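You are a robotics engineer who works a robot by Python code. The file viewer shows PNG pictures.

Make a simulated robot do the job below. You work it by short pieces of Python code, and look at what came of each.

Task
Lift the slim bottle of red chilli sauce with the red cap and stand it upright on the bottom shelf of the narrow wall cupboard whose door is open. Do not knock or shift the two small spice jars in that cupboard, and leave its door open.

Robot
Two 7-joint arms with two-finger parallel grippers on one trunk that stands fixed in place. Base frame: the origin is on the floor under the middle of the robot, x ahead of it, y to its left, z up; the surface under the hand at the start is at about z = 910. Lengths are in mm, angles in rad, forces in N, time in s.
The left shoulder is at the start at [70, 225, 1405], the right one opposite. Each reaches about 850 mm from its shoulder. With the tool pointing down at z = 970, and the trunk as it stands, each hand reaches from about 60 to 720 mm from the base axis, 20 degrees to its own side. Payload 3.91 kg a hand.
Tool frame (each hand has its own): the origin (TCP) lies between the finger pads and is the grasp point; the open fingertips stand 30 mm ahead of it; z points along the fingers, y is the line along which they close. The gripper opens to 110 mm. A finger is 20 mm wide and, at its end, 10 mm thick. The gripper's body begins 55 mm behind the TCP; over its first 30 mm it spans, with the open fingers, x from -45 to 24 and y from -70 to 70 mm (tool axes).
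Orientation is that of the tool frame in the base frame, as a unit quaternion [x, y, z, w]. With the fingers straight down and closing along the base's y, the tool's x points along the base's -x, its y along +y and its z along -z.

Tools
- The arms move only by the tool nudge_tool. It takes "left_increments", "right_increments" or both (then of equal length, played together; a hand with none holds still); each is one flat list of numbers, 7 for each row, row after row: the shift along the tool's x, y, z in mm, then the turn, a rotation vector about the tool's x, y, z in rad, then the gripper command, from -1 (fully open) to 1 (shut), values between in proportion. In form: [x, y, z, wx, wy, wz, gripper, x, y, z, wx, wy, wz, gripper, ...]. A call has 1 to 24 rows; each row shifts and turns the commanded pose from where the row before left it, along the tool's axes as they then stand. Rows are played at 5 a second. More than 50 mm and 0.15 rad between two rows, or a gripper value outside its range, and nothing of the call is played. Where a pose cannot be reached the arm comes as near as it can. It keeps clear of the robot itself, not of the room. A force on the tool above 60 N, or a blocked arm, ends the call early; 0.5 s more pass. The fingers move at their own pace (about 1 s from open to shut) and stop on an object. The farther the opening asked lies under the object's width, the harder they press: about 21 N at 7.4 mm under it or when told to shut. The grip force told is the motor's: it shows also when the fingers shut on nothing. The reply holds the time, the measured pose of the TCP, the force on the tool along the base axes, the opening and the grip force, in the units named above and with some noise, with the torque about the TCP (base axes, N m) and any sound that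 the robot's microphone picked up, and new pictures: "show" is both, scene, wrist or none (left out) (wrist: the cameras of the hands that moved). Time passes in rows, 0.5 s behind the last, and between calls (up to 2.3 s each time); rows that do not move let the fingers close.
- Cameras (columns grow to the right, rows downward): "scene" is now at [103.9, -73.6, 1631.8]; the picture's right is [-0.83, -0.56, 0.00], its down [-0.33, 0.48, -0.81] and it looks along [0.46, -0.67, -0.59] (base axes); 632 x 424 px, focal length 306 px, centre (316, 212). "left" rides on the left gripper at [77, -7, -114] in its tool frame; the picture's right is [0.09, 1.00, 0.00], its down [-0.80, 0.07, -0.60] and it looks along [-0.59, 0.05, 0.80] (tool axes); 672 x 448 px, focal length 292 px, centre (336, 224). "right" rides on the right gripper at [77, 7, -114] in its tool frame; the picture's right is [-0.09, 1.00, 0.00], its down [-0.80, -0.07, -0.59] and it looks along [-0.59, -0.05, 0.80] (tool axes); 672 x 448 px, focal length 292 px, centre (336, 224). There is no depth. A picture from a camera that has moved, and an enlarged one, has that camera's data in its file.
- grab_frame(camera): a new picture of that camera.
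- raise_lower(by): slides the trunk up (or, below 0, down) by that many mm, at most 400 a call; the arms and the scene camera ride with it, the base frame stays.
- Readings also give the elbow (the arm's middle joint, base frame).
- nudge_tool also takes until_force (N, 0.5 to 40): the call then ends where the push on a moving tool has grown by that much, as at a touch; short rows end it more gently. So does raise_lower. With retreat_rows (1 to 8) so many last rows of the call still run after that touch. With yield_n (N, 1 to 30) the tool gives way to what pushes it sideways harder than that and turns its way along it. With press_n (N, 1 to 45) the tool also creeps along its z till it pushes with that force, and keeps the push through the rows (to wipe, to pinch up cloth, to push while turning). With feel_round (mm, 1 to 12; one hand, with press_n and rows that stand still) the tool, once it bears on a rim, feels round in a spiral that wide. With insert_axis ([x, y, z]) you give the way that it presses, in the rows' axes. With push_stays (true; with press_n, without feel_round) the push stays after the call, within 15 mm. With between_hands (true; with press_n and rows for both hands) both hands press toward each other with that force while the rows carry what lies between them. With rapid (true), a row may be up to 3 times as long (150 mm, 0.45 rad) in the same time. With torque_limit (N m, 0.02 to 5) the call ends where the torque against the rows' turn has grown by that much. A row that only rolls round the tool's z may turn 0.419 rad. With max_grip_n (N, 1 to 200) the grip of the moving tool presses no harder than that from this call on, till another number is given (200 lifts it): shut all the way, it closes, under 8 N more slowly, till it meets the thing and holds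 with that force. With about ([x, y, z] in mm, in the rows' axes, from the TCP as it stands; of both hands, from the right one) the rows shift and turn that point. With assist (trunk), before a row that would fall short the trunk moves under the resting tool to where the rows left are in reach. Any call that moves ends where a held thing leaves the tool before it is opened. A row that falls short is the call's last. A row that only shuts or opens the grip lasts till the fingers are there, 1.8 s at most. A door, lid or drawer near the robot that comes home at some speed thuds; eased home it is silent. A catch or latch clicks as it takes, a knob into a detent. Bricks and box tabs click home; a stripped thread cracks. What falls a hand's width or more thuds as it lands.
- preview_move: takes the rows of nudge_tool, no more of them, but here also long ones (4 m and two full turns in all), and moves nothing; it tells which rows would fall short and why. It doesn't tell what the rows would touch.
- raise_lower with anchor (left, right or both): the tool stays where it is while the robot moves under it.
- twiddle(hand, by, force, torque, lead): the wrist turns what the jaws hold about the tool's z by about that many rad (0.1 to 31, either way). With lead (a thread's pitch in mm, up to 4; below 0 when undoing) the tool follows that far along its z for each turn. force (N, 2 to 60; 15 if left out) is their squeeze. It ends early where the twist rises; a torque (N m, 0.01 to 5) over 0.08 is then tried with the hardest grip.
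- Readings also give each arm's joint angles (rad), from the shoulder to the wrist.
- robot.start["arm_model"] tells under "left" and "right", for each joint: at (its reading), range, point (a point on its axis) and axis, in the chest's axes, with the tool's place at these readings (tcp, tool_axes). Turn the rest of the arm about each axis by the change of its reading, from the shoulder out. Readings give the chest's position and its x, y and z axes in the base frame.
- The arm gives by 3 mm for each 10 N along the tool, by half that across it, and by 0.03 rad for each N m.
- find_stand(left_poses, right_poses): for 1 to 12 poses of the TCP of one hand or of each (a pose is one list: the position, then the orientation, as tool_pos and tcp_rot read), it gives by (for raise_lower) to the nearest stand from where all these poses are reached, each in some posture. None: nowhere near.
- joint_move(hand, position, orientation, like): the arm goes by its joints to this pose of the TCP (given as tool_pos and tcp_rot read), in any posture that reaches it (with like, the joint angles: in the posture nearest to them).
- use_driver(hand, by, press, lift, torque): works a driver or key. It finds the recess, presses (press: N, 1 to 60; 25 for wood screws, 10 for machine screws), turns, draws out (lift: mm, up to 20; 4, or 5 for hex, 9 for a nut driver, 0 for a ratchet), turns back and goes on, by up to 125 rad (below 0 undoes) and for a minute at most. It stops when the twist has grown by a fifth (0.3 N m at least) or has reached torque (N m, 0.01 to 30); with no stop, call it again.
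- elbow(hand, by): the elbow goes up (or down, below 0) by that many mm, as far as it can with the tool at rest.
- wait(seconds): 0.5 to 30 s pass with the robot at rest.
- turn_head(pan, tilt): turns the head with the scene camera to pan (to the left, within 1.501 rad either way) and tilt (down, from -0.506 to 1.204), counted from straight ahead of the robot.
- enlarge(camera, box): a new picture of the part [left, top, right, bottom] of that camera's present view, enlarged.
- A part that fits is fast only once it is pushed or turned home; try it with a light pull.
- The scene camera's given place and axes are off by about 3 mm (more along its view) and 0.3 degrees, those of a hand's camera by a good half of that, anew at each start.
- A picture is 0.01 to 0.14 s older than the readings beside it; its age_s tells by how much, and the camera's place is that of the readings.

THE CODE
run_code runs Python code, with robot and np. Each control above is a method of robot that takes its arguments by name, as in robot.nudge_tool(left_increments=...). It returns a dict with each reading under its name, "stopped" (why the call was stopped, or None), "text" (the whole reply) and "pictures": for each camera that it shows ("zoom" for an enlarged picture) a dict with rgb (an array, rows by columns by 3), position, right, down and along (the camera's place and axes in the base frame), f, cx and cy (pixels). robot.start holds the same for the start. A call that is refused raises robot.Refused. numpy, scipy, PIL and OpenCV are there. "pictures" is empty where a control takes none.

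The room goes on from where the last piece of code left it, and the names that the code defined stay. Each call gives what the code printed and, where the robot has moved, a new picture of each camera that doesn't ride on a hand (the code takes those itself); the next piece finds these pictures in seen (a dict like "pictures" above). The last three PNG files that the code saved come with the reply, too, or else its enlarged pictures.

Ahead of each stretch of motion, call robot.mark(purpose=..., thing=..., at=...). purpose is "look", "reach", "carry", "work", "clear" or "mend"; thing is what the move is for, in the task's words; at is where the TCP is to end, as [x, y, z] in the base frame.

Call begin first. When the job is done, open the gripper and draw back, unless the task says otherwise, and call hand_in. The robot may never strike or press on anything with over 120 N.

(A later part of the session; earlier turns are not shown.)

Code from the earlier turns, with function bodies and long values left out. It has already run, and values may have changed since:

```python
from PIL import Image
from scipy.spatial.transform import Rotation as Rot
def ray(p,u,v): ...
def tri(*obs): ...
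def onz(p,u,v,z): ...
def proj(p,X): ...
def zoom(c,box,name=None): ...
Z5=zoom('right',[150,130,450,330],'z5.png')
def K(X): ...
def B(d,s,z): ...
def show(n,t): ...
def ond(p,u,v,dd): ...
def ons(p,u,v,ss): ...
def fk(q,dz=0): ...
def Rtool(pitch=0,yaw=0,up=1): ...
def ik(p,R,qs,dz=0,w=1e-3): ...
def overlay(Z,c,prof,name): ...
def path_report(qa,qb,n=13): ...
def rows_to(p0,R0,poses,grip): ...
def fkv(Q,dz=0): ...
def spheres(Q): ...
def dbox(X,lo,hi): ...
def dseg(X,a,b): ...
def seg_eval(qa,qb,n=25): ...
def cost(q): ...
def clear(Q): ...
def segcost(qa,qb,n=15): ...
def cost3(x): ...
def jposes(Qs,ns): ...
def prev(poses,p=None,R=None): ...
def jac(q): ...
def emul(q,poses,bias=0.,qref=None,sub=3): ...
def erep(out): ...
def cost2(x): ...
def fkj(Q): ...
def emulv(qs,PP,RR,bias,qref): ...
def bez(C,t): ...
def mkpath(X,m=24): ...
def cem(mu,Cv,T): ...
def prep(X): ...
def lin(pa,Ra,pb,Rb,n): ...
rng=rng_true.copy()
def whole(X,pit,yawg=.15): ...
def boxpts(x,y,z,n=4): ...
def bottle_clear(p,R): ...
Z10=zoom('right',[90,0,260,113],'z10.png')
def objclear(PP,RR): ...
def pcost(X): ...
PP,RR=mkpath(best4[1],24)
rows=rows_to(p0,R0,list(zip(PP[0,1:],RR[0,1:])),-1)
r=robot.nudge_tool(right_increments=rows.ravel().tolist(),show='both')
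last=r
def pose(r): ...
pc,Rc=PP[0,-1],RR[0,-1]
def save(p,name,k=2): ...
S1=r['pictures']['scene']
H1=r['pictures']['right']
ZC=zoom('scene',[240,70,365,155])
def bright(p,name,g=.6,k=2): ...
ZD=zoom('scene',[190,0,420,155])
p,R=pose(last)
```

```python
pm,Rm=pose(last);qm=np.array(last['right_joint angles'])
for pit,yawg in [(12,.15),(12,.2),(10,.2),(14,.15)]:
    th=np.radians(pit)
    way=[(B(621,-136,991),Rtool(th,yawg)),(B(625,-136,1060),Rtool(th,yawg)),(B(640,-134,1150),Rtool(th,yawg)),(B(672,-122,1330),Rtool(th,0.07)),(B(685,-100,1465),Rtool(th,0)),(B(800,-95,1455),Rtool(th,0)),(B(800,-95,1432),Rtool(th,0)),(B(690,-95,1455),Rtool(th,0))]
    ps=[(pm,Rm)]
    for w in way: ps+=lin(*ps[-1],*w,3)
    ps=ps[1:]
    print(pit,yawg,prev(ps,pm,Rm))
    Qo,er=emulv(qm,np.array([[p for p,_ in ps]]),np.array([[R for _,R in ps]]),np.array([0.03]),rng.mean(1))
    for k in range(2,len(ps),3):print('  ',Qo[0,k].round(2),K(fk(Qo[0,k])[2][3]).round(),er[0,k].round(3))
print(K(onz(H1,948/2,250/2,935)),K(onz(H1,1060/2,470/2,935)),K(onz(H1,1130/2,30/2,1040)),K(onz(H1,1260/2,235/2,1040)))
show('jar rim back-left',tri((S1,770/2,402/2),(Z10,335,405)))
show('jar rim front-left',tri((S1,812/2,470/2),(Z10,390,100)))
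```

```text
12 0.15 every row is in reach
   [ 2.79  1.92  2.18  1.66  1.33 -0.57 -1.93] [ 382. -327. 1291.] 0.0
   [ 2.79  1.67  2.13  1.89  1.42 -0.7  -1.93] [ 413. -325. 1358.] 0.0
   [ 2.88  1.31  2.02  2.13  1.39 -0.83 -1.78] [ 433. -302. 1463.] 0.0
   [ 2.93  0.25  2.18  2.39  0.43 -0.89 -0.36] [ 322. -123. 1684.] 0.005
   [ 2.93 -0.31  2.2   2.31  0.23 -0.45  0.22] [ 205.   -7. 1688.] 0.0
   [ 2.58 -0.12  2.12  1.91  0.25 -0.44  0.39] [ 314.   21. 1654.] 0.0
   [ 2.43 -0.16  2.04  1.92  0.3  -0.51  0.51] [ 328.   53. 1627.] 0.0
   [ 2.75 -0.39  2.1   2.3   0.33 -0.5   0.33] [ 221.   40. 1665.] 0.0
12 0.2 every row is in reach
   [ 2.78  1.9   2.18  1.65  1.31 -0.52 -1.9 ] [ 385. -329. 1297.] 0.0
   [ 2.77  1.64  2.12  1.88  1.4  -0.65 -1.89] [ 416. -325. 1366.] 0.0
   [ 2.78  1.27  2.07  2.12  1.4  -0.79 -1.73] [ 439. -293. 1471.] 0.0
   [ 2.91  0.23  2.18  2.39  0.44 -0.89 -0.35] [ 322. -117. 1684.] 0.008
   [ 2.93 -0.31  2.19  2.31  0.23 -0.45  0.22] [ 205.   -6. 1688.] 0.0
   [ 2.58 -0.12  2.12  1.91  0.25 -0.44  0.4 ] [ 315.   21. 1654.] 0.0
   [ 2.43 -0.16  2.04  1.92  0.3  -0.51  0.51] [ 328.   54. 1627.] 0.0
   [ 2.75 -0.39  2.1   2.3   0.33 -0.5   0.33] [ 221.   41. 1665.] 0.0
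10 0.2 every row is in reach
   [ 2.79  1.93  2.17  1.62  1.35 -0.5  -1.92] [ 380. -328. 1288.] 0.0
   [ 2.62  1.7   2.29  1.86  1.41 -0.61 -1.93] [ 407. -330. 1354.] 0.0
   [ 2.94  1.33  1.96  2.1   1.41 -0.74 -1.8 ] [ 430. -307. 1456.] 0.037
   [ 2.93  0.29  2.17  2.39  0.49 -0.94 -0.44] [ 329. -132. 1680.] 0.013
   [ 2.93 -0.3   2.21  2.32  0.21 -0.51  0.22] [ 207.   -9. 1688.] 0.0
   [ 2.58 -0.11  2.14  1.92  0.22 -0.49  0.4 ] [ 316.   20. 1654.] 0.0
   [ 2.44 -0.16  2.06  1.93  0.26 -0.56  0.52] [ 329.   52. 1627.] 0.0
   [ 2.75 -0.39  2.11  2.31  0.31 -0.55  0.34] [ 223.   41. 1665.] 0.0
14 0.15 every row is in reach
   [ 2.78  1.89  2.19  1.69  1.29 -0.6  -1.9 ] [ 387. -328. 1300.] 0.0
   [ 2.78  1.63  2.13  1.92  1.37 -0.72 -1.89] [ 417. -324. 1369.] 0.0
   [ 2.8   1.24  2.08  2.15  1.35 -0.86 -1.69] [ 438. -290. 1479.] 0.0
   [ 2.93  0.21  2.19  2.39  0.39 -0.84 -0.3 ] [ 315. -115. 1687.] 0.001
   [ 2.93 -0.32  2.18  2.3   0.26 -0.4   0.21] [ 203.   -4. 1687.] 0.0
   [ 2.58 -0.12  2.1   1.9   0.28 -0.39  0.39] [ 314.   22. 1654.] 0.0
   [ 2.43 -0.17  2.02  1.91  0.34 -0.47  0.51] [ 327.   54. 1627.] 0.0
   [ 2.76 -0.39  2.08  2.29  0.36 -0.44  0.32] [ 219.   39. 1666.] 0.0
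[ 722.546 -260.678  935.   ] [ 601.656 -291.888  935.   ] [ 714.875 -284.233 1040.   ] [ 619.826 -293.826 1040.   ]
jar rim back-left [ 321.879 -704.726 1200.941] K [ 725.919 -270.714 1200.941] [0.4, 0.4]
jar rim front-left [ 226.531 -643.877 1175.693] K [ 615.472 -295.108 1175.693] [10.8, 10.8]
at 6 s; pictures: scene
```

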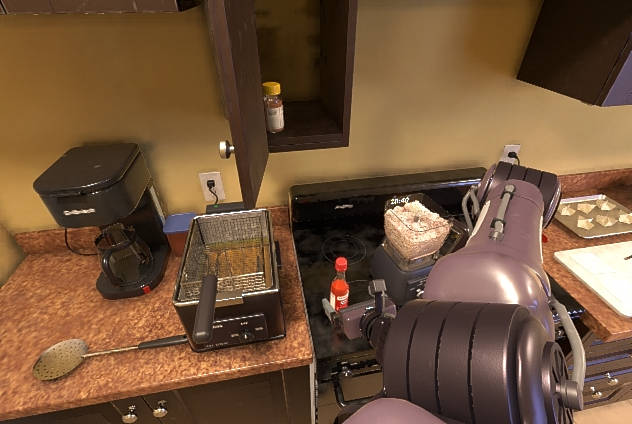

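```python
TH=np.radians(14);pg=B(621,-136,991);Rg=Rtool(TH,.15)
rv=Rot.from_matrix(Rg@Rm.T).as_rotvec()
ts=[.18,.44,.70,.90,1.0,1.0]
ps=[(pm+(pg-pm)*t,Rot.from_rotvec(rv*t).as_matrix()@Rm) for t in ts]
rows=rows_to(pm,Rm,ps,[-.9,-.75,-.6,-.45,-.3,1]);print(rows)
r=robot.nudge_tool(right_increments=rows.ravel().tolist(),show='both')
print(r['text']);last=r
p,R=pose(r);print(K(p),Rot.from_matrix(R@Rg.T).as_rotvec(),K(r['right_elbow']))
pgm,Rgm=p,R
S2=r['pictures']['scene'];H2=r['pictures']['right'];save(H2,'h2.png');ZG=zoom('scene',[296,240,406,335]);save(ZG,'zg.png')
```

```text
[[-2.779 -0.032 14.489  0.     0.038 -0.001 -0.9  ]
 [-4.796 -0.047 20.764  0.     0.054 -0.001 -0.75 ]
 [-5.914 -0.049 20.473  0.     0.054 -0.001 -0.6  ]
 [-5.396 -0.039 15.479  0.     0.042 -0.001 -0.45 ]
 [-3.018 -0.021  7.62   0.     0.021 -0.    -0.3  ]
 [ 0.     0.     0.     0.     0.     0.     1.   ]]
clock: 9.8
left_tool_pos: [307.4, -6.0, 1617.4]
left_tcp_rot: [-0.001, 1.0, 0.001, -0.001]
left_contact_force: [0.1, -0.3, -0.7]
left_torque: [0.03, -0.02, -0.02]
left_grip_width: 109.7
left_finger_force: 0.1
left_joint angles: [2.861, 0.222, -2.089, 1.351, 0.948, 2.011, -1.211]
left_elbow: [160.5, 272.2, 1683.9]
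right_tool_pos: [343.6, -535.2, 991.8]
right_tcp_rot: [0.748, -0.245, 0.585, 0.194]
right_contact_force: [-0.9, 0.6, 2.0]
right_torque: [-0.02, 0.1, -0.01]
right_grip_width: 44.5
right_finger_force: 21.6
right_joint angles: [2.737, 1.89, 2.236, 1.702, 1.299, -0.588, -1.922]
right_elbow: [38.5, -505.3, 1300.4]
right joints allow a turn about the tool's z of: [4.887, -1.047]
trunk travel left (down, up): [-900.0, 40.0]
chest position: [2.4, -1.8, 1404.1]
chest axes: [[1.0, 0.0, -0.0018], [0.0, 1.0, 0.0016], [0.0018, -0.0016, 1.0]]
head pan, tilt: [-0.97, 0.625]
[ 621.405 -135.482  991.8  ] [-0.004  0.    -0.   ] [ 384.525 -330.077 1300.4  ]
at 10 s; pictures: scene, h2.png, zg.png
```

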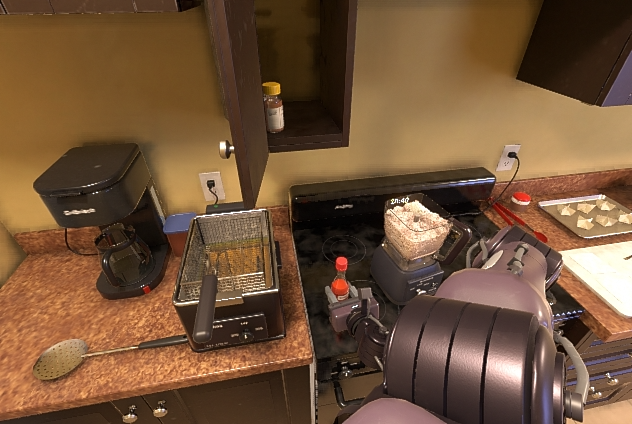

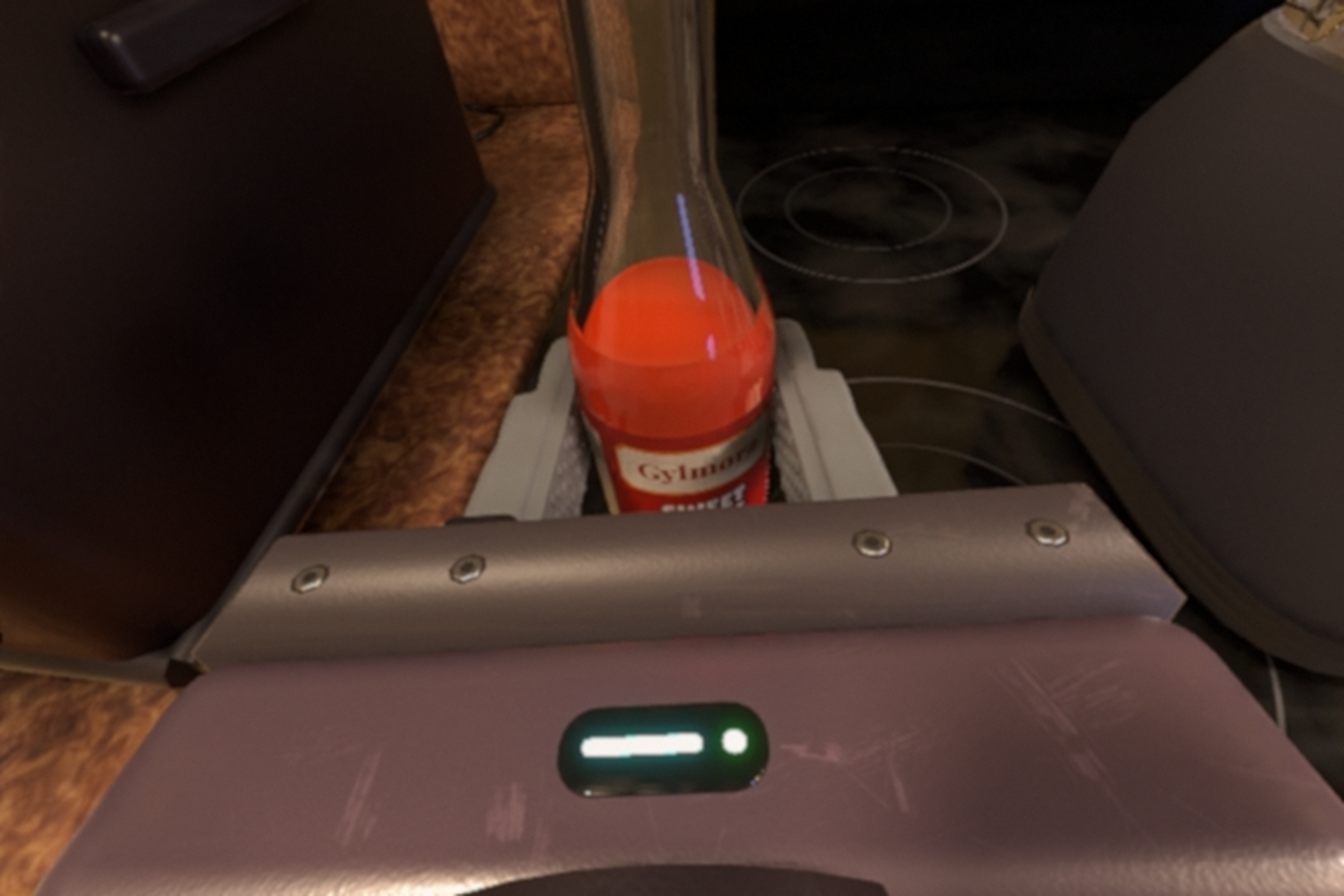

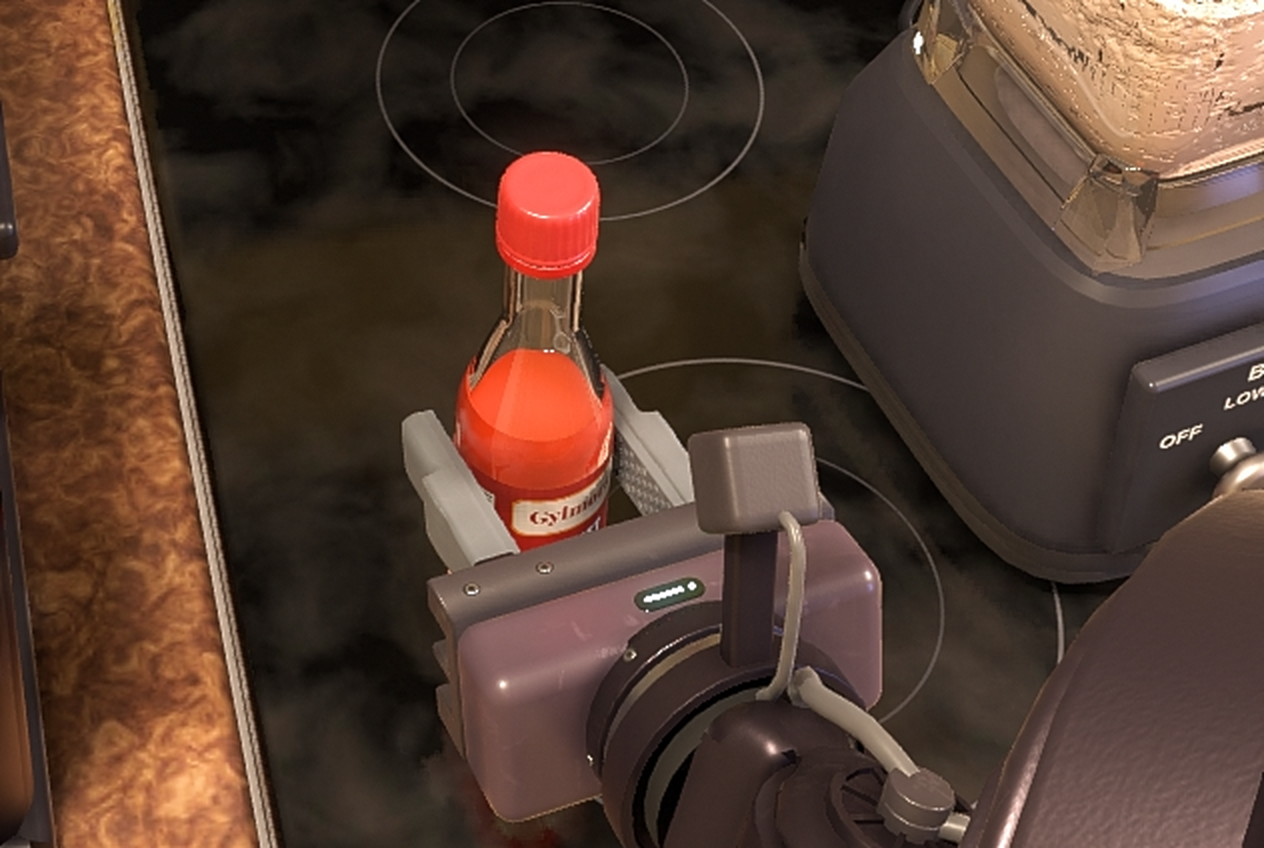

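```python
from scipy.interpolate import PchipInterpolator
pm,Rm=pose(last);qm=np.array(last['right_joint angles']);k0=K(pm)
zs=[k0[2],1060,1150,1330,1460]
fd=PchipInterpolator(zs,[k0[0],627,642,677,690]);fs=PchipInterpolator(zs,[k0[1],-135,-134,-121,-98]);fy=PchipInterpolator(zs,[0,0,-.01,-.08,-.15])
w=np.array([.35,.7,1,1.1,1.1,1.1,1,1,.9,.9,.9,.9,1,1,1,.9,.7,.4]);zz=k0[2]+np.cumsum(w)/w.sum()*(1460-k0[2])
ps=[(B(float(fd(z)),float(fs(z)),z),Rot.from_rotvec([0,0,float(fy(z))]).as_matrix()@Rm) for z in zz]
rows=rows_to(pm,Rm,ps,1)
t=robot.preview_move(right_increments=rows.ravel().tolist())['text'];print(t)
Qo,er=emulv(qm,np.array([[p for p,_ in ps]]),np.array([[R for _,R in ps]]),np.array([0.03]),rng.mean(1))
o,s,_,_=clear(Qo[0]);print({k:round(v.min()) for k,v in {**o,**s}.items()},np.abs(np.diff(Qo[0],axis=0)).max(1))
if t=='every row is in reach':
    robot.mark(purpose='carry',thing='slim bottle of red chilli sauce',at=B(795,-96,1439).round().tolist())
    r=robot.nudge_tool(right_increments=rows.ravel().tolist(),show='both')
    print(r['text']);last=r
    p,R=pose(r);print(K(p),Rot.from_matrix(R@Rgm.T).as_rotvec(),K(r['right_elbow']))
    S3=r['pictures']['scene'];H3=robot.grab_frame(camera='right')['pictures']['right'];bright(H3,'h3.png',.7)
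    L3=robot.grab_frame(camera='left')['pictures']['left'];save(S3,'s3.png')
```

```text
every row is in reach
{'door': 31, 'cup': 25, 'hood': 29, 'counter': 41, 'pan': 23, 'fryer': 58, 'fhandle': 176, 'lhand': 70, 'trunk': 99, 'head': 17} [0.077 0.112 0.13  0.14  0.152 0.15  0.187 0.21  0.249 0.273 0.234 0.196
 0.137 0.121 0.099 0.079 0.055]
clock: 14.5
left_tool_pos: [307.2, -6.5, 1617.4]
left_tcp_rot: [0.0, 1.0, 0.001, -0.001]
left_contact_force: [-0.4, 1.1, 0.6]
left_torque: [-0.01, 0.0, -0.01]
left_grip_width: 109.7
left_finger_force: 0.0
left_joint angles: [2.862, 0.22, -2.086, 1.353, 0.944, 2.009, -1.21]
left_elbow: [160.3, 272.3, 1688.8]
right_tool_pos: [417.9, -557.6, 1460.0]
right_tcp_rot: [0.729, -0.3, 0.569, 0.235]
right_contact_force: [0.4, 0.6, -2.9]
right_torque: [0.08, 0.03, -0.01]
right_grip_width: 44.5
right_finger_force: 20.8
right_joint angles: [2.904, -0.33, 2.155, 2.302, 0.286, -0.414, 0.216]
right_elbow: [149.9, -143.3, 1683.4]
right joints allow a turn about the tool's z of: [2.793, 0.0]
trunk travel left (down, up): [-900.0, 40.0]
chest position: [3.0, -1.9, 1404.6]
chest axes: [[1.0, 0.0, -0.0026], [0.0, 1.0, 0.0012], [0.0026, -0.0012, 1.0]]
head pan, tilt: [-0.97, 0.625]
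[ 689.783  -98.783 1460.   ] [ 0.003  0.    -0.146] [ 207.324    4.667 1683.4  ]
at 14 s; pictures: scene, h3.png, s3.png
```

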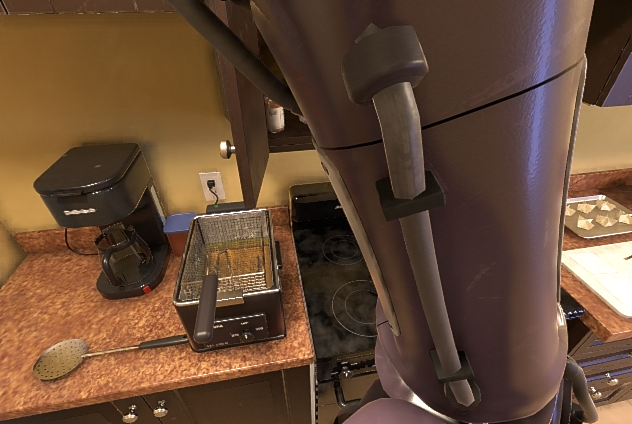

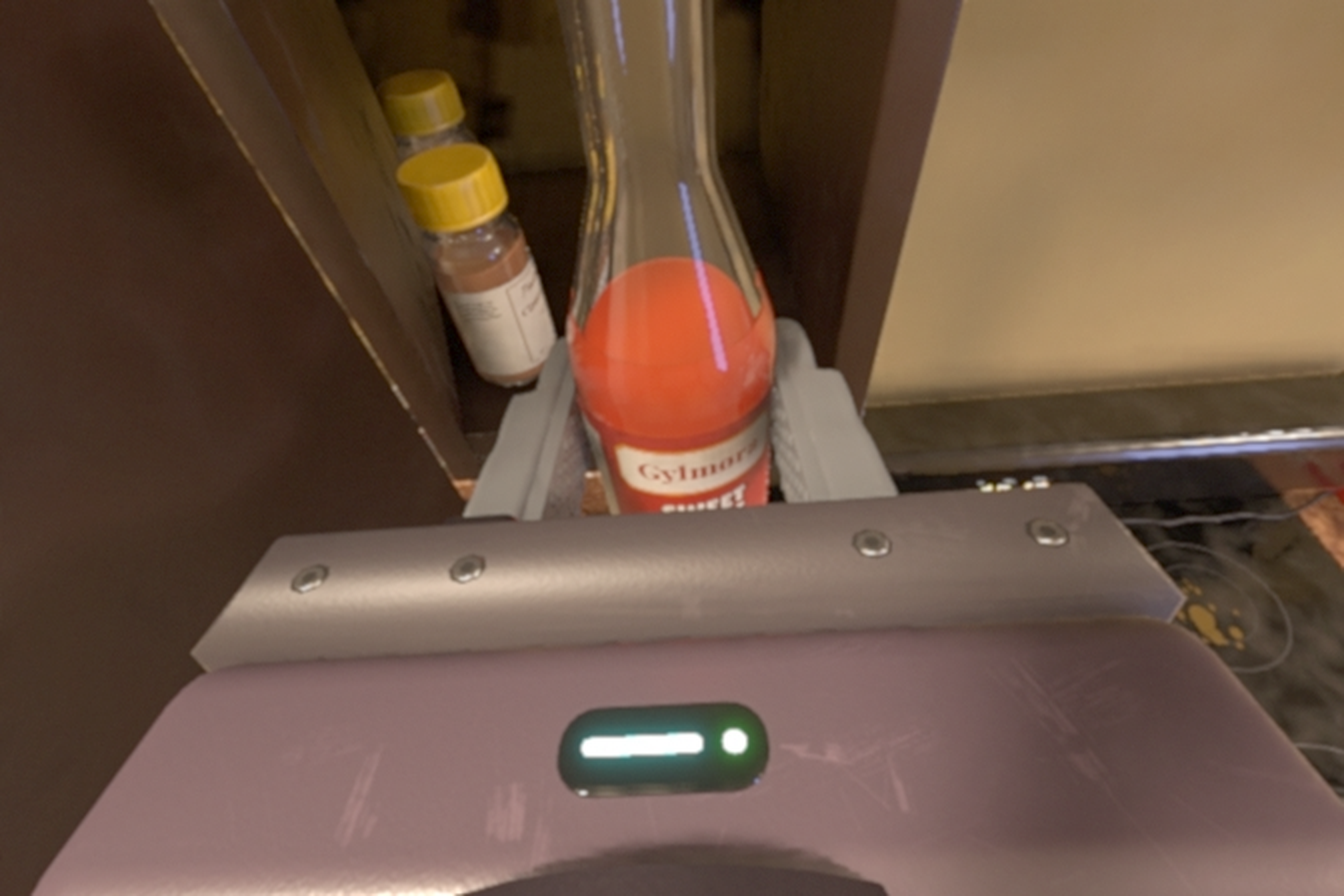

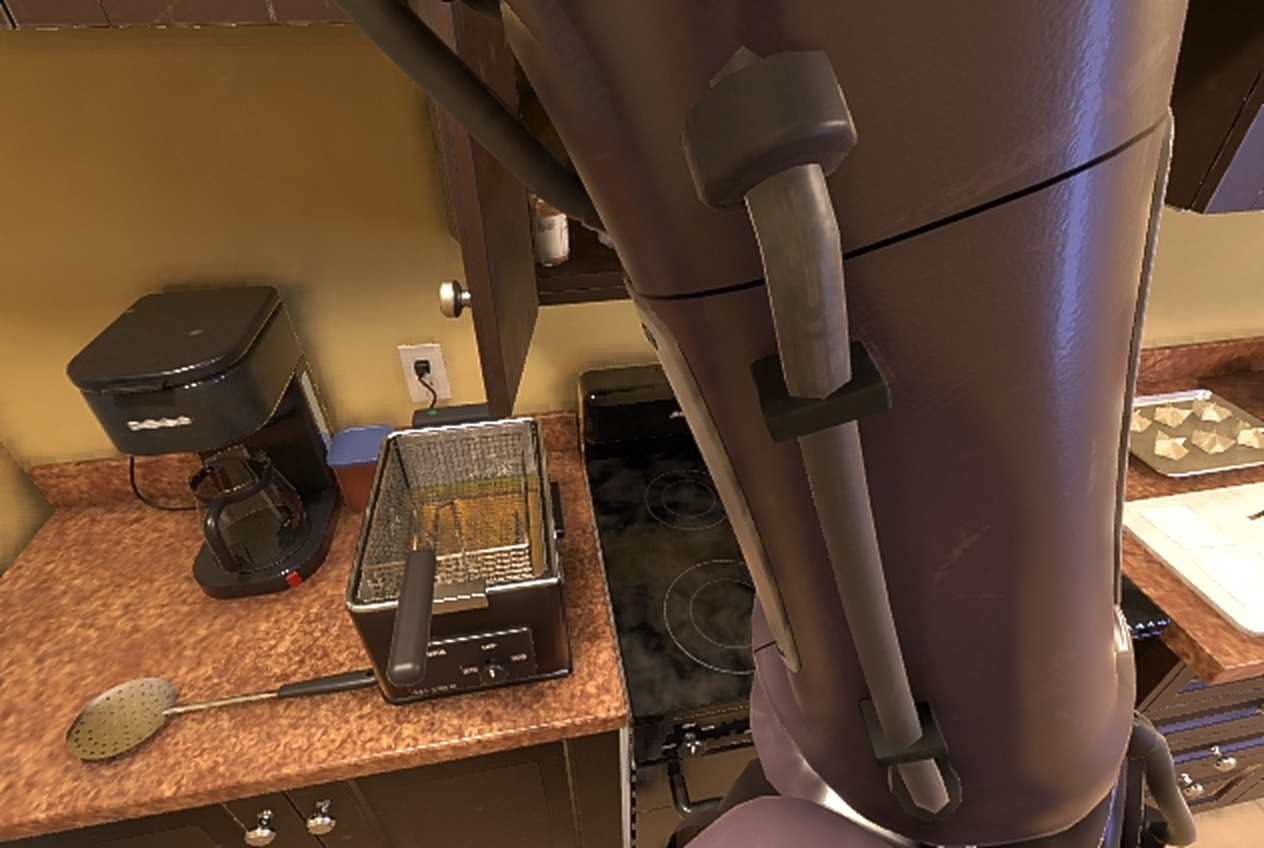

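```python
ZA=zoom('right',[180,20,300,255]);bright(ZA,'za.png',.6)
ZB=zoom('right',[210,180,320,255]);bright(ZB,'zb.png',.55)
show('jar cap',tri((H3,447/2,166/2),(ZC,318/2,140/2)))
for d in (748,755,762):
    print(d)
    for nm,u,v in [('R inner top',897,0),('R inner low',838,365),('R outer top',963,0),('R outer low',868,420),('shelf top L',466,435),('bottom L',475,480),('bottom mid',595,474)]:print('  ',nm,ond(H3,u/2,v/2,d))
    print('   scene: top',ond(ZC,294/2,688/2,d),'bot',ond(ZC,305/2,828/2,d),'R',ond(ZC,1026/2,633/2,d))
print('jar base',K(onz(H3,515/2,387/2,1376)),K(onz(H3,556/2,335/2,1395)),'back',K(onz(H3,540/2,171/2,1376)))
print('jar2',K(onz(H3,415/2,85/2,1473)))
p,R=pose(last)
def ontoolx(P_,u,v,x):
    o,d=ray(P_,u,v);o=R.T@(o-p);d=R.T@d;return o+d*(x-o[0])/d[0]
for nm,u,v,x in [('Ltip',550,343,10),('Lstep',512,397,10),('Lbase',466,515,10),('Rtip',798,322,10),('Rstep',840,372,10),('Rbase',897,494,10),('railL',278,537,24),('railR',1085,485,24),('railL2',192,655,24),('railR2',1187,597,24),('bodyL',200,680,24),('bodyR',1185,625,24),('bodyL2',40,890,22),('bodyR2',1340,795,22)]:print(nm,ontoolx(H3,u/2,v/2,x))
```

```text
jar cap [ 573.836 -594.507 1466.736] K [ 826.144  -14.617 1466.736] [2.6, 2.6]
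748
   R inner top [ 748.    -155.134 1522.165]
   R inner low [ 748.    -156.562 1416.815]
   R outer top [ 748.    -169.338 1520.888]
   R outer low [ 748.    -172.238 1386.207]
   shelf top L [ 748.     -13.946 1394.261]
   bottom L [ 748.      -7.249 1364.923]
   bottom mid [ 748.     -59.756 1363.435]
   scene: top [ 748.       4.494 1377.981] bot [ 748.       4.988 1345.882] R [ 748.    -155.403 1378.611]
755
   R inner top [ 755.    -157.335 1520.366]
   R inner low [ 755.    -158.829 1410.186]
   R outer top [ 755.    -172.19  1519.031]
   R outer low [ 755.    -175.223 1378.175]
   shelf top L [ 755.      -9.674 1386.598]
   bottom L [ 755.      -2.67  1355.916]
   bottom mid [ 755.     -57.584 1354.36 ]
   scene: top [ 755.       4.325 1375.123] bot [ 755.       4.825 1342.663] R [ 755.    -157.371 1375.761]
762
   R inner top [ 762.    -159.536 1518.567]
   R inner low [ 762.    -161.095 1403.557]
   R outer top [ 762.    -175.042 1517.174]
   R outer low [ 762.    -178.208 1370.143]
   shelf top L [ 762.      -5.402 1378.936]
   bottom L [ 762.       1.909 1346.908]
   bottom mid [ 762.     -55.412 1345.284]
   scene: top [ 762.       4.157 1372.265] bot [ 762.       4.663 1339.444] R [ 762.    -159.339 1372.91 ]
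jar base [ 792.781  -21.314 1376.   ] [ 804.626  -44.086 1395.   ] back [1012.513   -5.264 1376.   ]
jar2 [ 891.369   11.1   1473.   ]
Ltip [ 10.    -29.715  23.318]
Lstep [ 10.    -33.948  -3.166]
Lbase [ 10.    -33.297 -42.163]
Rtip [10.    34.946 23.525]
Rstep [10.    39.384 -3.512]
Rbase [ 10.     39.185 -44.221]
railL [ 24.    -49.897 -59.868]
railR [ 24.     55.501 -60.307]
railL2 [ 24.    -49.482 -78.04 ]
railR2 [ 24.     55.745 -77.876]
bodyL [ 24.    -46.385 -81.229]
bodyR [ 24.     53.363 -81.087]
bodyL2 [ 22.    -49.453 -98.943]
bodyR2 [ 22.     55.91  -95.675]
at 14 s; pictures: za.png, zb.png
```

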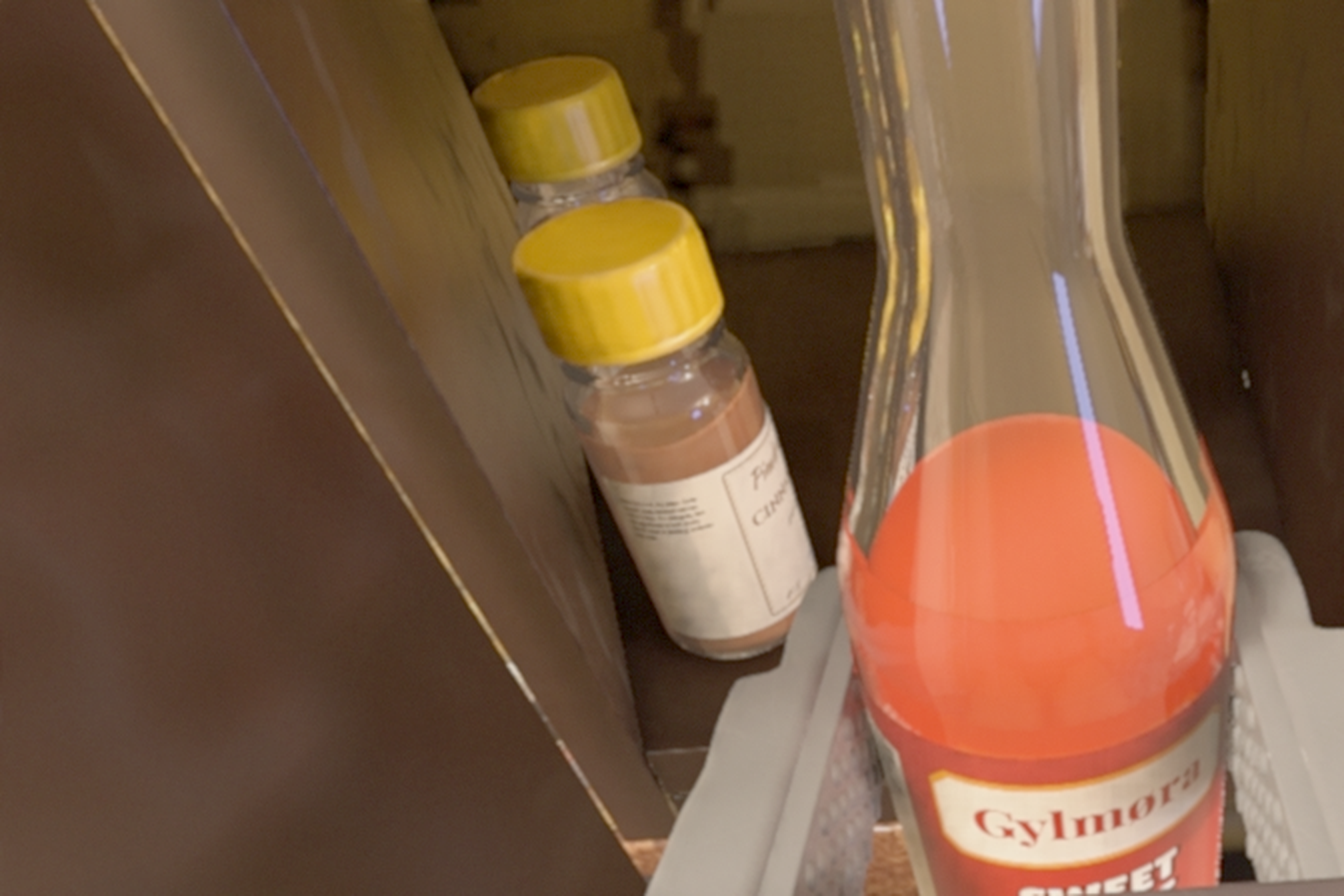

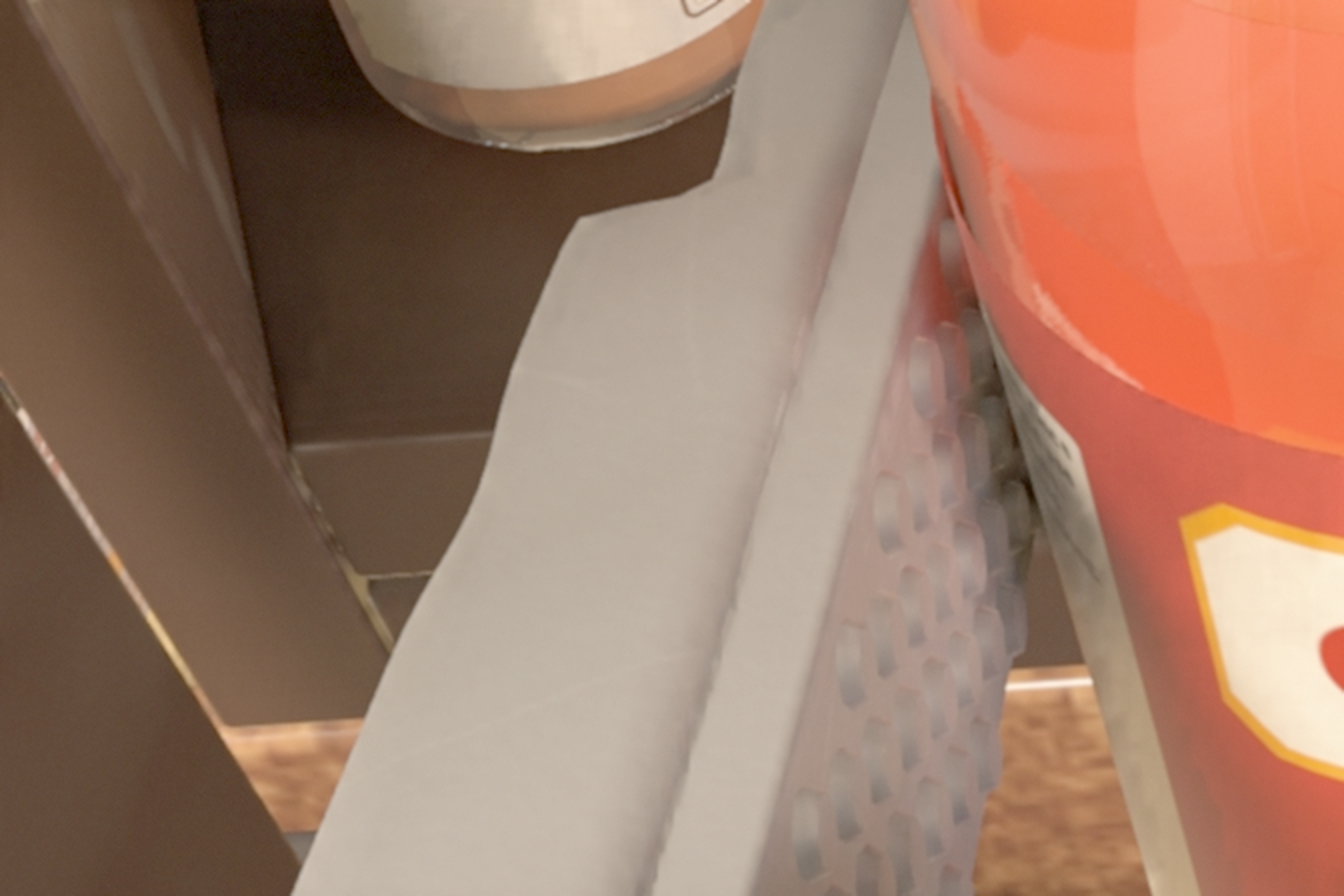

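```python
show('shelf top L',tri((ZB,289/2,447/2),(ZC,294/2,688/2)))
show('mid L',tri((ZB,367/2,578/2),(ZC,302/2,758/2)))
show('label corner top-left',tri((ZA,601/2,478/2),(ZC,275/2,382/2)))
show('label frame top',tri((ZA,724/2,472/2),(ZC,400/2,381/2)))
show('label frame bottom',tri((ZA,773/2,614/2),(ZC,414/2,571/2)))
show('cap',tri((ZA,605/2,238/2),(ZC,318/2,140/2)))
for u,v in [(897,0),(838,365)]:print('right wall',ond(H3,u/2,v/2,769))
pm,Rm=pose(last)
Rp=Rot.from_rotvec([0,0,-.15]).as_matrix()@Rgm
way=[(700,-98.5,1459),(720,-98,1457),(745,-97.3,1454),(770,-96.7,1451),(792,-96.2,1448),(807,-96,1445),(815,-96,1442),(817,-96,1439)]
rows_in=rows_to(pm,Rm,[(B(*k),Rp) for k in way],1)
print(prev([(B(*k),Rp) for k in way+[(817,-96,1424),(780,-96,1438),(700,-100,1455),(680,-104,1460)]],pm,Rm))
```

```text
shelf top L [ 550.004 -545.724 1366.153] K [ 774.796    3.027 1366.153] [1.2, 1.2]
mid L [ 549.863 -546.09  1349.548] K [ 774.956    2.668 1349.548] [1.2, 1.2]
label corner top-left [ 571.397 -571.472 1422.316] K [ 808.13    -0.053 1422.316] [1.7, 1.7]
label frame top [ 552.188 -591.105 1420.94 ] K [ 808.43   -27.518 1420.94 ] [1.8, 1.8]
label frame bottom [ 551.614 -590.506 1378.617] K [ 807.601  -27.5   1378.617] [1.3, 1.3]
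cap [ 573.362 -593.77  1467.252] K [ 825.287  -14.43  1467.252] [2.3, 2.3]
right wall [ 769.    -161.737 1516.768]
right wall [ 769.    -163.361 1396.929]
every row is in reach
at 14 s; pictures: scene
```

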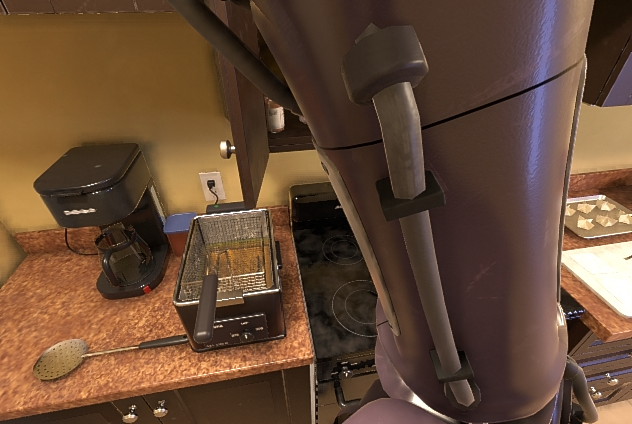

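```python
way=[(700,-98.6,1459),(721,-98.2,1457),(747,-97.8,1453.5),(773,-97.4,1450),(796,-97.1,1446.5),(812,-97,1443),(820,-97,1440),(822,-97,1437)]
rows_in=rows_to(pm,Rm,[(B(*k),Rp) for k in way],1)
r=robot.nudge_tool(right_increments=rows_in.ravel().tolist());last=r
p,R=pose(r);print(r['stopped'],K(p),Rot.from_matrix(R@Rp.T).as_rotvec(),r['right_contact_force'],r['right_grip_width'],K(r['right_elbow']))
F=np.array(r['right_contact_force'])
if r['stopped'] is None and np.linalg.norm(K(p)-way[-1])<5 and np.linalg.norm(F-[0,0,-2.9])<2.5:
    ps=[(p-[0,0,2.5*(i+1)],R) for i in range(7)]
    r=robot.nudge_tool(right_increments=rows_to(p,R,ps,1).ravel().tolist(),until_force=3);last=r
print(r['text']);p,R=pose(r);print(K(p),Rot.from_matrix(R@Rp.T).as_rotvec())
H4=robot.grab_frame(camera='right')['pictures']['right'];bright(H4,'h4.png',.7)
ZE=zoom('scene',[220,20,400,160]);bright(ZE,'ze.png',.7)
```

```text
None [ 822.224  -96.591 1437.5  ] [-0.004 -0.003 -0.006] [0.1, -0.6, -1.6] 44.5 [ 333.967   19.021 1645.   ]
clock: 17.6
left_tool_pos: [307.2, -7.9, 1616.8]
left_tcp_rot: [0.0, 1.0, 0.001, -0.001]
left_contact_force: [0.5, 0.1, 0.1]
left_torque: [0.01, 0.0, 0.02]
left_grip_width: 109.7
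left_finger_force: 0.0
left_joint angles: [2.862, 0.222, -2.082, 1.351, 0.941, 2.012, -1.211]
left_elbow: [163.2, 276.3, 1685.1]
right_tool_pos: [512.7, -650.6, 1437.5]
right_tcp_rot: [0.726, -0.302, 0.569, 0.239]
right_contact_force: [-1.3, -0.3, -2.0]
right_torque: [-0.04, 0.02, 0.01]
right_grip_width: 44.5
right_finger_force: 21.0
right_joint angles: [2.532, -0.066, 2.11, 1.847, 0.26, -0.419, 0.403]
right_elbow: [248.4, -220.3, 1641.2]
right joints allow a turn about the tool's z of: [2.967, -6.283]
trunk travel left (down, up): [-899.0, 41.0]
chest position: [4.8, -3.1, 1402.9]
chest axes: [[1.0, -0.0001, -0.0034], [0.0001, 1.0, 0.0017], [0.0034, -0.0017, 1.0]]
head pan, tilt: [-0.97, 0.623]
stopped in row 2 (right hand): the force on the tool changed by as much as was asked; the commanded pose now lies on the row's line, as far along as the tool got
[ 822.577  -97.51  1437.5  ] [-0.001 -0.002 -0.005]
at 18 s; pictures: scene, h4.png, ze.png
```

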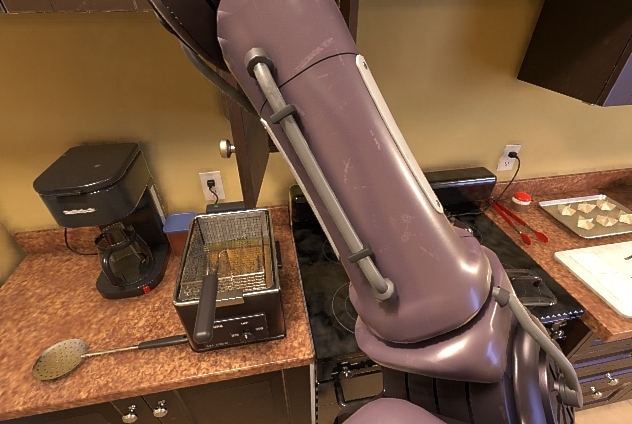

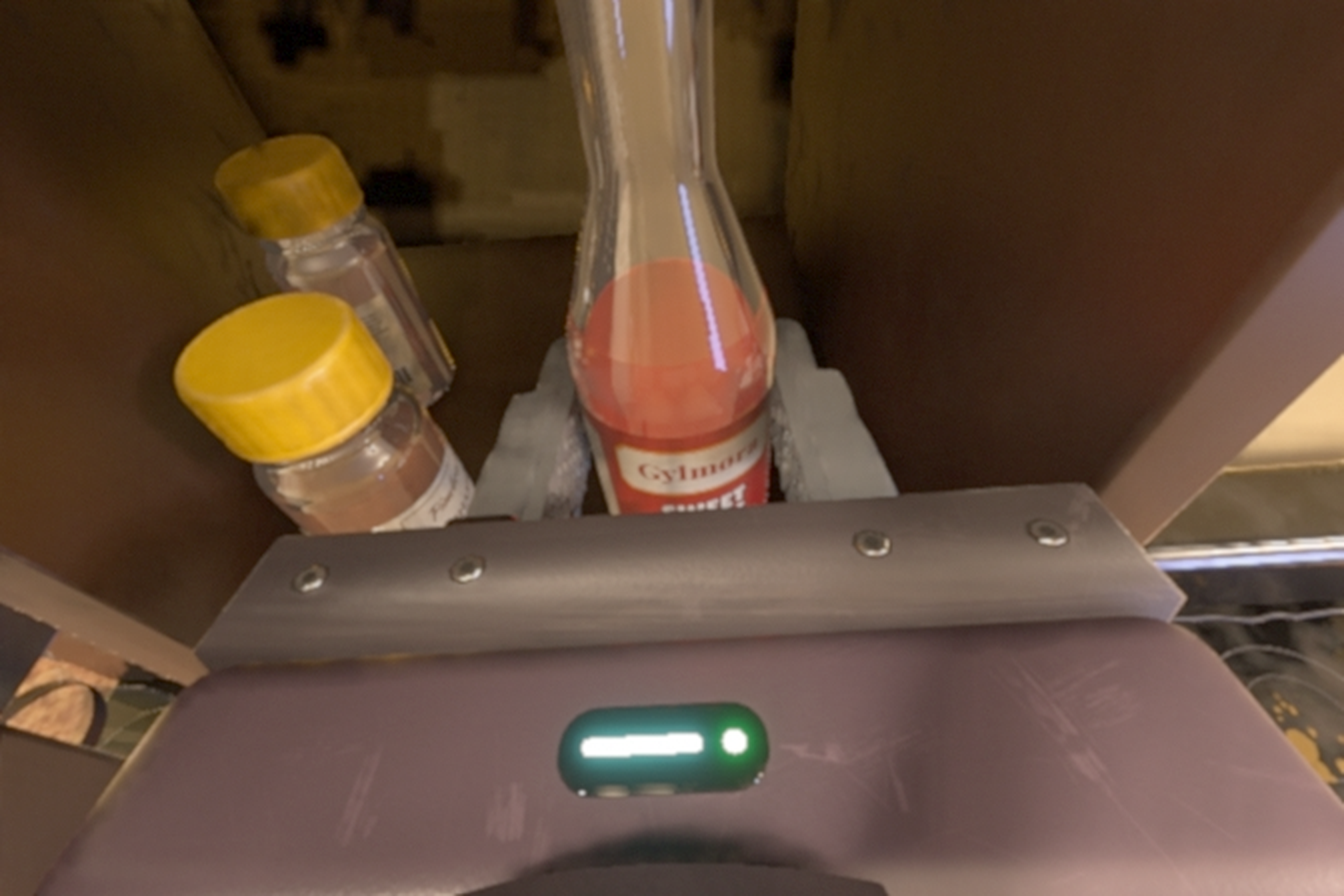

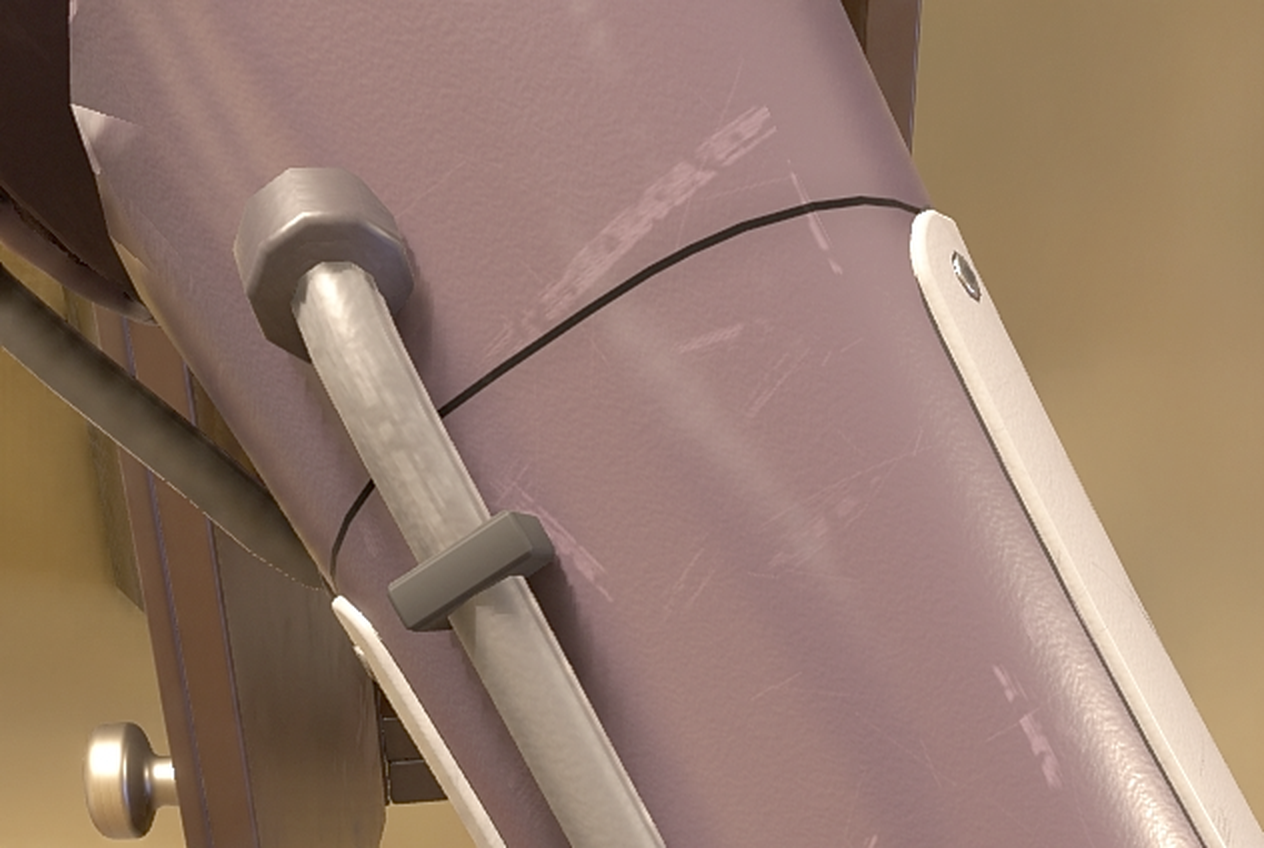

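```python
r=robot.wait(seconds=0.8);last=r;print(r['text'])
show('cap1',tri((ZA,605/2,238/2),(H4,263/2,347/2)))
show('cap1',tri((ZC,318/2,140/2),(H4,263/2,347/2)))
show('cap2',tri((ZA,543/2,83/2),(H4,274/2,163/2)))
for z in (1360,1367,1375):print(z,K(onz(H4,480/2,241/2,z)),K(onz(ZA,790/2,247/2,z)),K(onz(ZC,600/2,309/2,z)),K(onz(H4,785/2,214/2,z)))
for d in (765,773,780):print(ond(H4,1097/2,492/2,d),ond(H4,1344/2,198/2,d),ond(H4,1344/2,350/2,d),ond(H4,0,545/2,d),ond(H4,190/2,648/2,d))
```

```text
clock: 18.4
left_tool_pos: [307.1, -7.5, 1617.0]
left_tcp_rot: [-0.001, 1.0, 0.001, -0.001]
left_contact_force: [1.1, -0.7, 0.3]
left_mean force: [0.11, 0.14, -0.1]
left_torque: [0.01, -0.02, 0.01]
left_grip_width: 109.7
left_finger_force: 0.0
left_joint angles: [2.862, 0.222, -2.082, 1.353, 0.941, 2.012, -1.211]
left_elbow: [163.2, 276.3, 1685.1]
right_tool_pos: [512.7, -650.6, 1437.5]
right_tcp_rot: [0.726, -0.302, 0.57, 0.24]
right_contact_force: [0.2, 0.3, -0.8]
right_mean force: [0.04, -0.36, -1.87]
right_torque: [0.0, 0.03, 0.01]
right_grip_width: 44.5
right_finger_force: 21.0
right_joint angles: [2.532, -0.066, 2.11, 1.847, 0.26, -0.421, 0.403]
right_elbow: [248.4, -220.3, 1641.2]
trunk travel left (down, up): [-899.0, 41.0]
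chest position: [4.9, -3.0, 1403.0]
chest axes: [[1.0, 0.0, -0.0034], [0.0, 1.0, 0.0016], [0.0034, -0.0016, 1.0]]
head pan, tilt: [-0.97, 0.625]
cap1 [ 576.103 -595.501 1463.828] K [ 828.45   -13.717 1463.828] [0.2, 0.2]
cap1 [ 574.401 -594.987 1467.262] K [ 826.882  -14.557 1467.262] [2.0, 2.0]
cap2 [ 673.02  -636.42  1463.227] K [ 925.914   25.88  1463.227] [0.2, 0.2]
1360 [1050.423   15.787 1360.   ] [1050.561    2.269 1360.   ] [1071.166 -106.335 1360.   ] [1048.982 -165.302 1360.   ]
1367 [1037.855   11.055 1367.   ] [1034.738   -1.533 1367.   ] [1046.835 -103.096 1367.   ] [1036.471 -162.948 1367.   ]
1375 [1023.493    5.647 1375.   ] [1016.655   -5.879 1375.   ] [1019.028  -99.396 1375.   ] [1022.173 -160.258 1375.   ]
[ 765.    -148.109 1483.166] [ 765.    -148.451 1516.393] [ 765.    -159.27  1502.224] [ 765.     -25.996 1487.909] [ 765.    -25.18 1456.99]
[ 773.    -157.72  1470.698] [ 773.    -158.139 1511.358] [ 773.    -171.378 1494.019] [ 773.      -8.289 1476.502] [ 773.      -7.291 1438.667]
[ 780.    -166.13  1459.788] [ 780.    -166.615 1506.952] [ 780.    -181.973 1486.84 ] [ 780.       7.204 1466.521] [ 780.       8.362 1422.633]
at 18 s; pictures: scene
```

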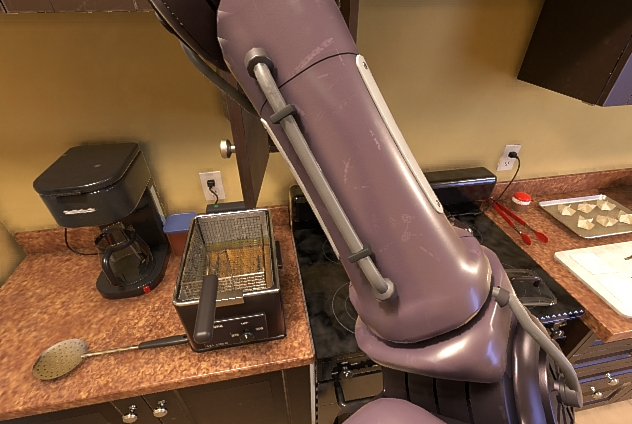

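```python
p,R=pose(last)
ps=[(p-[0,0,z],R) for z in (1,3,5,7,9,11,13,15,17)]
r=robot.nudge_tool(right_increments=rows_to(p,R,ps,1).ravel().tolist(),until_force=4.5);last=r
print(r['text']);p,R=pose(r);print(K(p),Rot.from_matrix(R@Rp.T).as_rotvec())
Fs=[]
for i in range(4):
    g=robot.grab_frame(camera='right');Fs.append(g.get('right_contact_force'))
print(Fs)
H5=g['pictures']['right'];bright(H5,'h5.png',.7)
```

```text
clock: 19.6
left_tool_pos: [307.0, -7.5, 1616.9]
left_tcp_rot: [-0.001, 1.0, 0.001, -0.001]
left_contact_force: [-0.8, 0.0, -0.9]
left_torque: [-0.01, 0.01, 0.0]
left_grip_width: 109.7
left_finger_force: 0.1
left_joint angles: [2.862, 0.222, -2.082, 1.351, 0.941, 2.012, -1.211]
left_elbow: [163.2, 276.3, 1685.1]
right_tool_pos: [512.9, -650.4, 1437.5]
right_tcp_rot: [0.726, -0.302, 0.569, 0.241]
right_contact_force: [-0.5, -0.9, 0.9]
right_torque: [-0.02, 0.07, 0.01]
right_grip_width: 44.5
right_finger_force: 21.1
right_joint angles: [2.529, -0.066, 2.11, 1.845, 0.258, -0.421, 0.405]
right_elbow: [253.6, -221.5, 1640.7]
right joints allow a turn about the tool's z of: [2.967, -6.283]
trunk travel left (down, up): [-899.0, 41.0]
chest position: [4.4, -1.6, 1404.2]
chest axes: [[1.0, -0.0001, -0.0031], [0.0001, 1.0, 0.0015], [0.0031, -0.0015, 1.0]]
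head pan, tilt: [-0.97, 0.625]
stopped in row 3 (right hand): the force on the tool changed by as much as was asked; the commanded pose now lies on the row's line, as far along as the tool got
[ 822.577  -97.227 1437.5  ] [-0.004 -0.001 -0.007]
[None, None, None, None]
at 20 s; pictures: scene, h5.png
```

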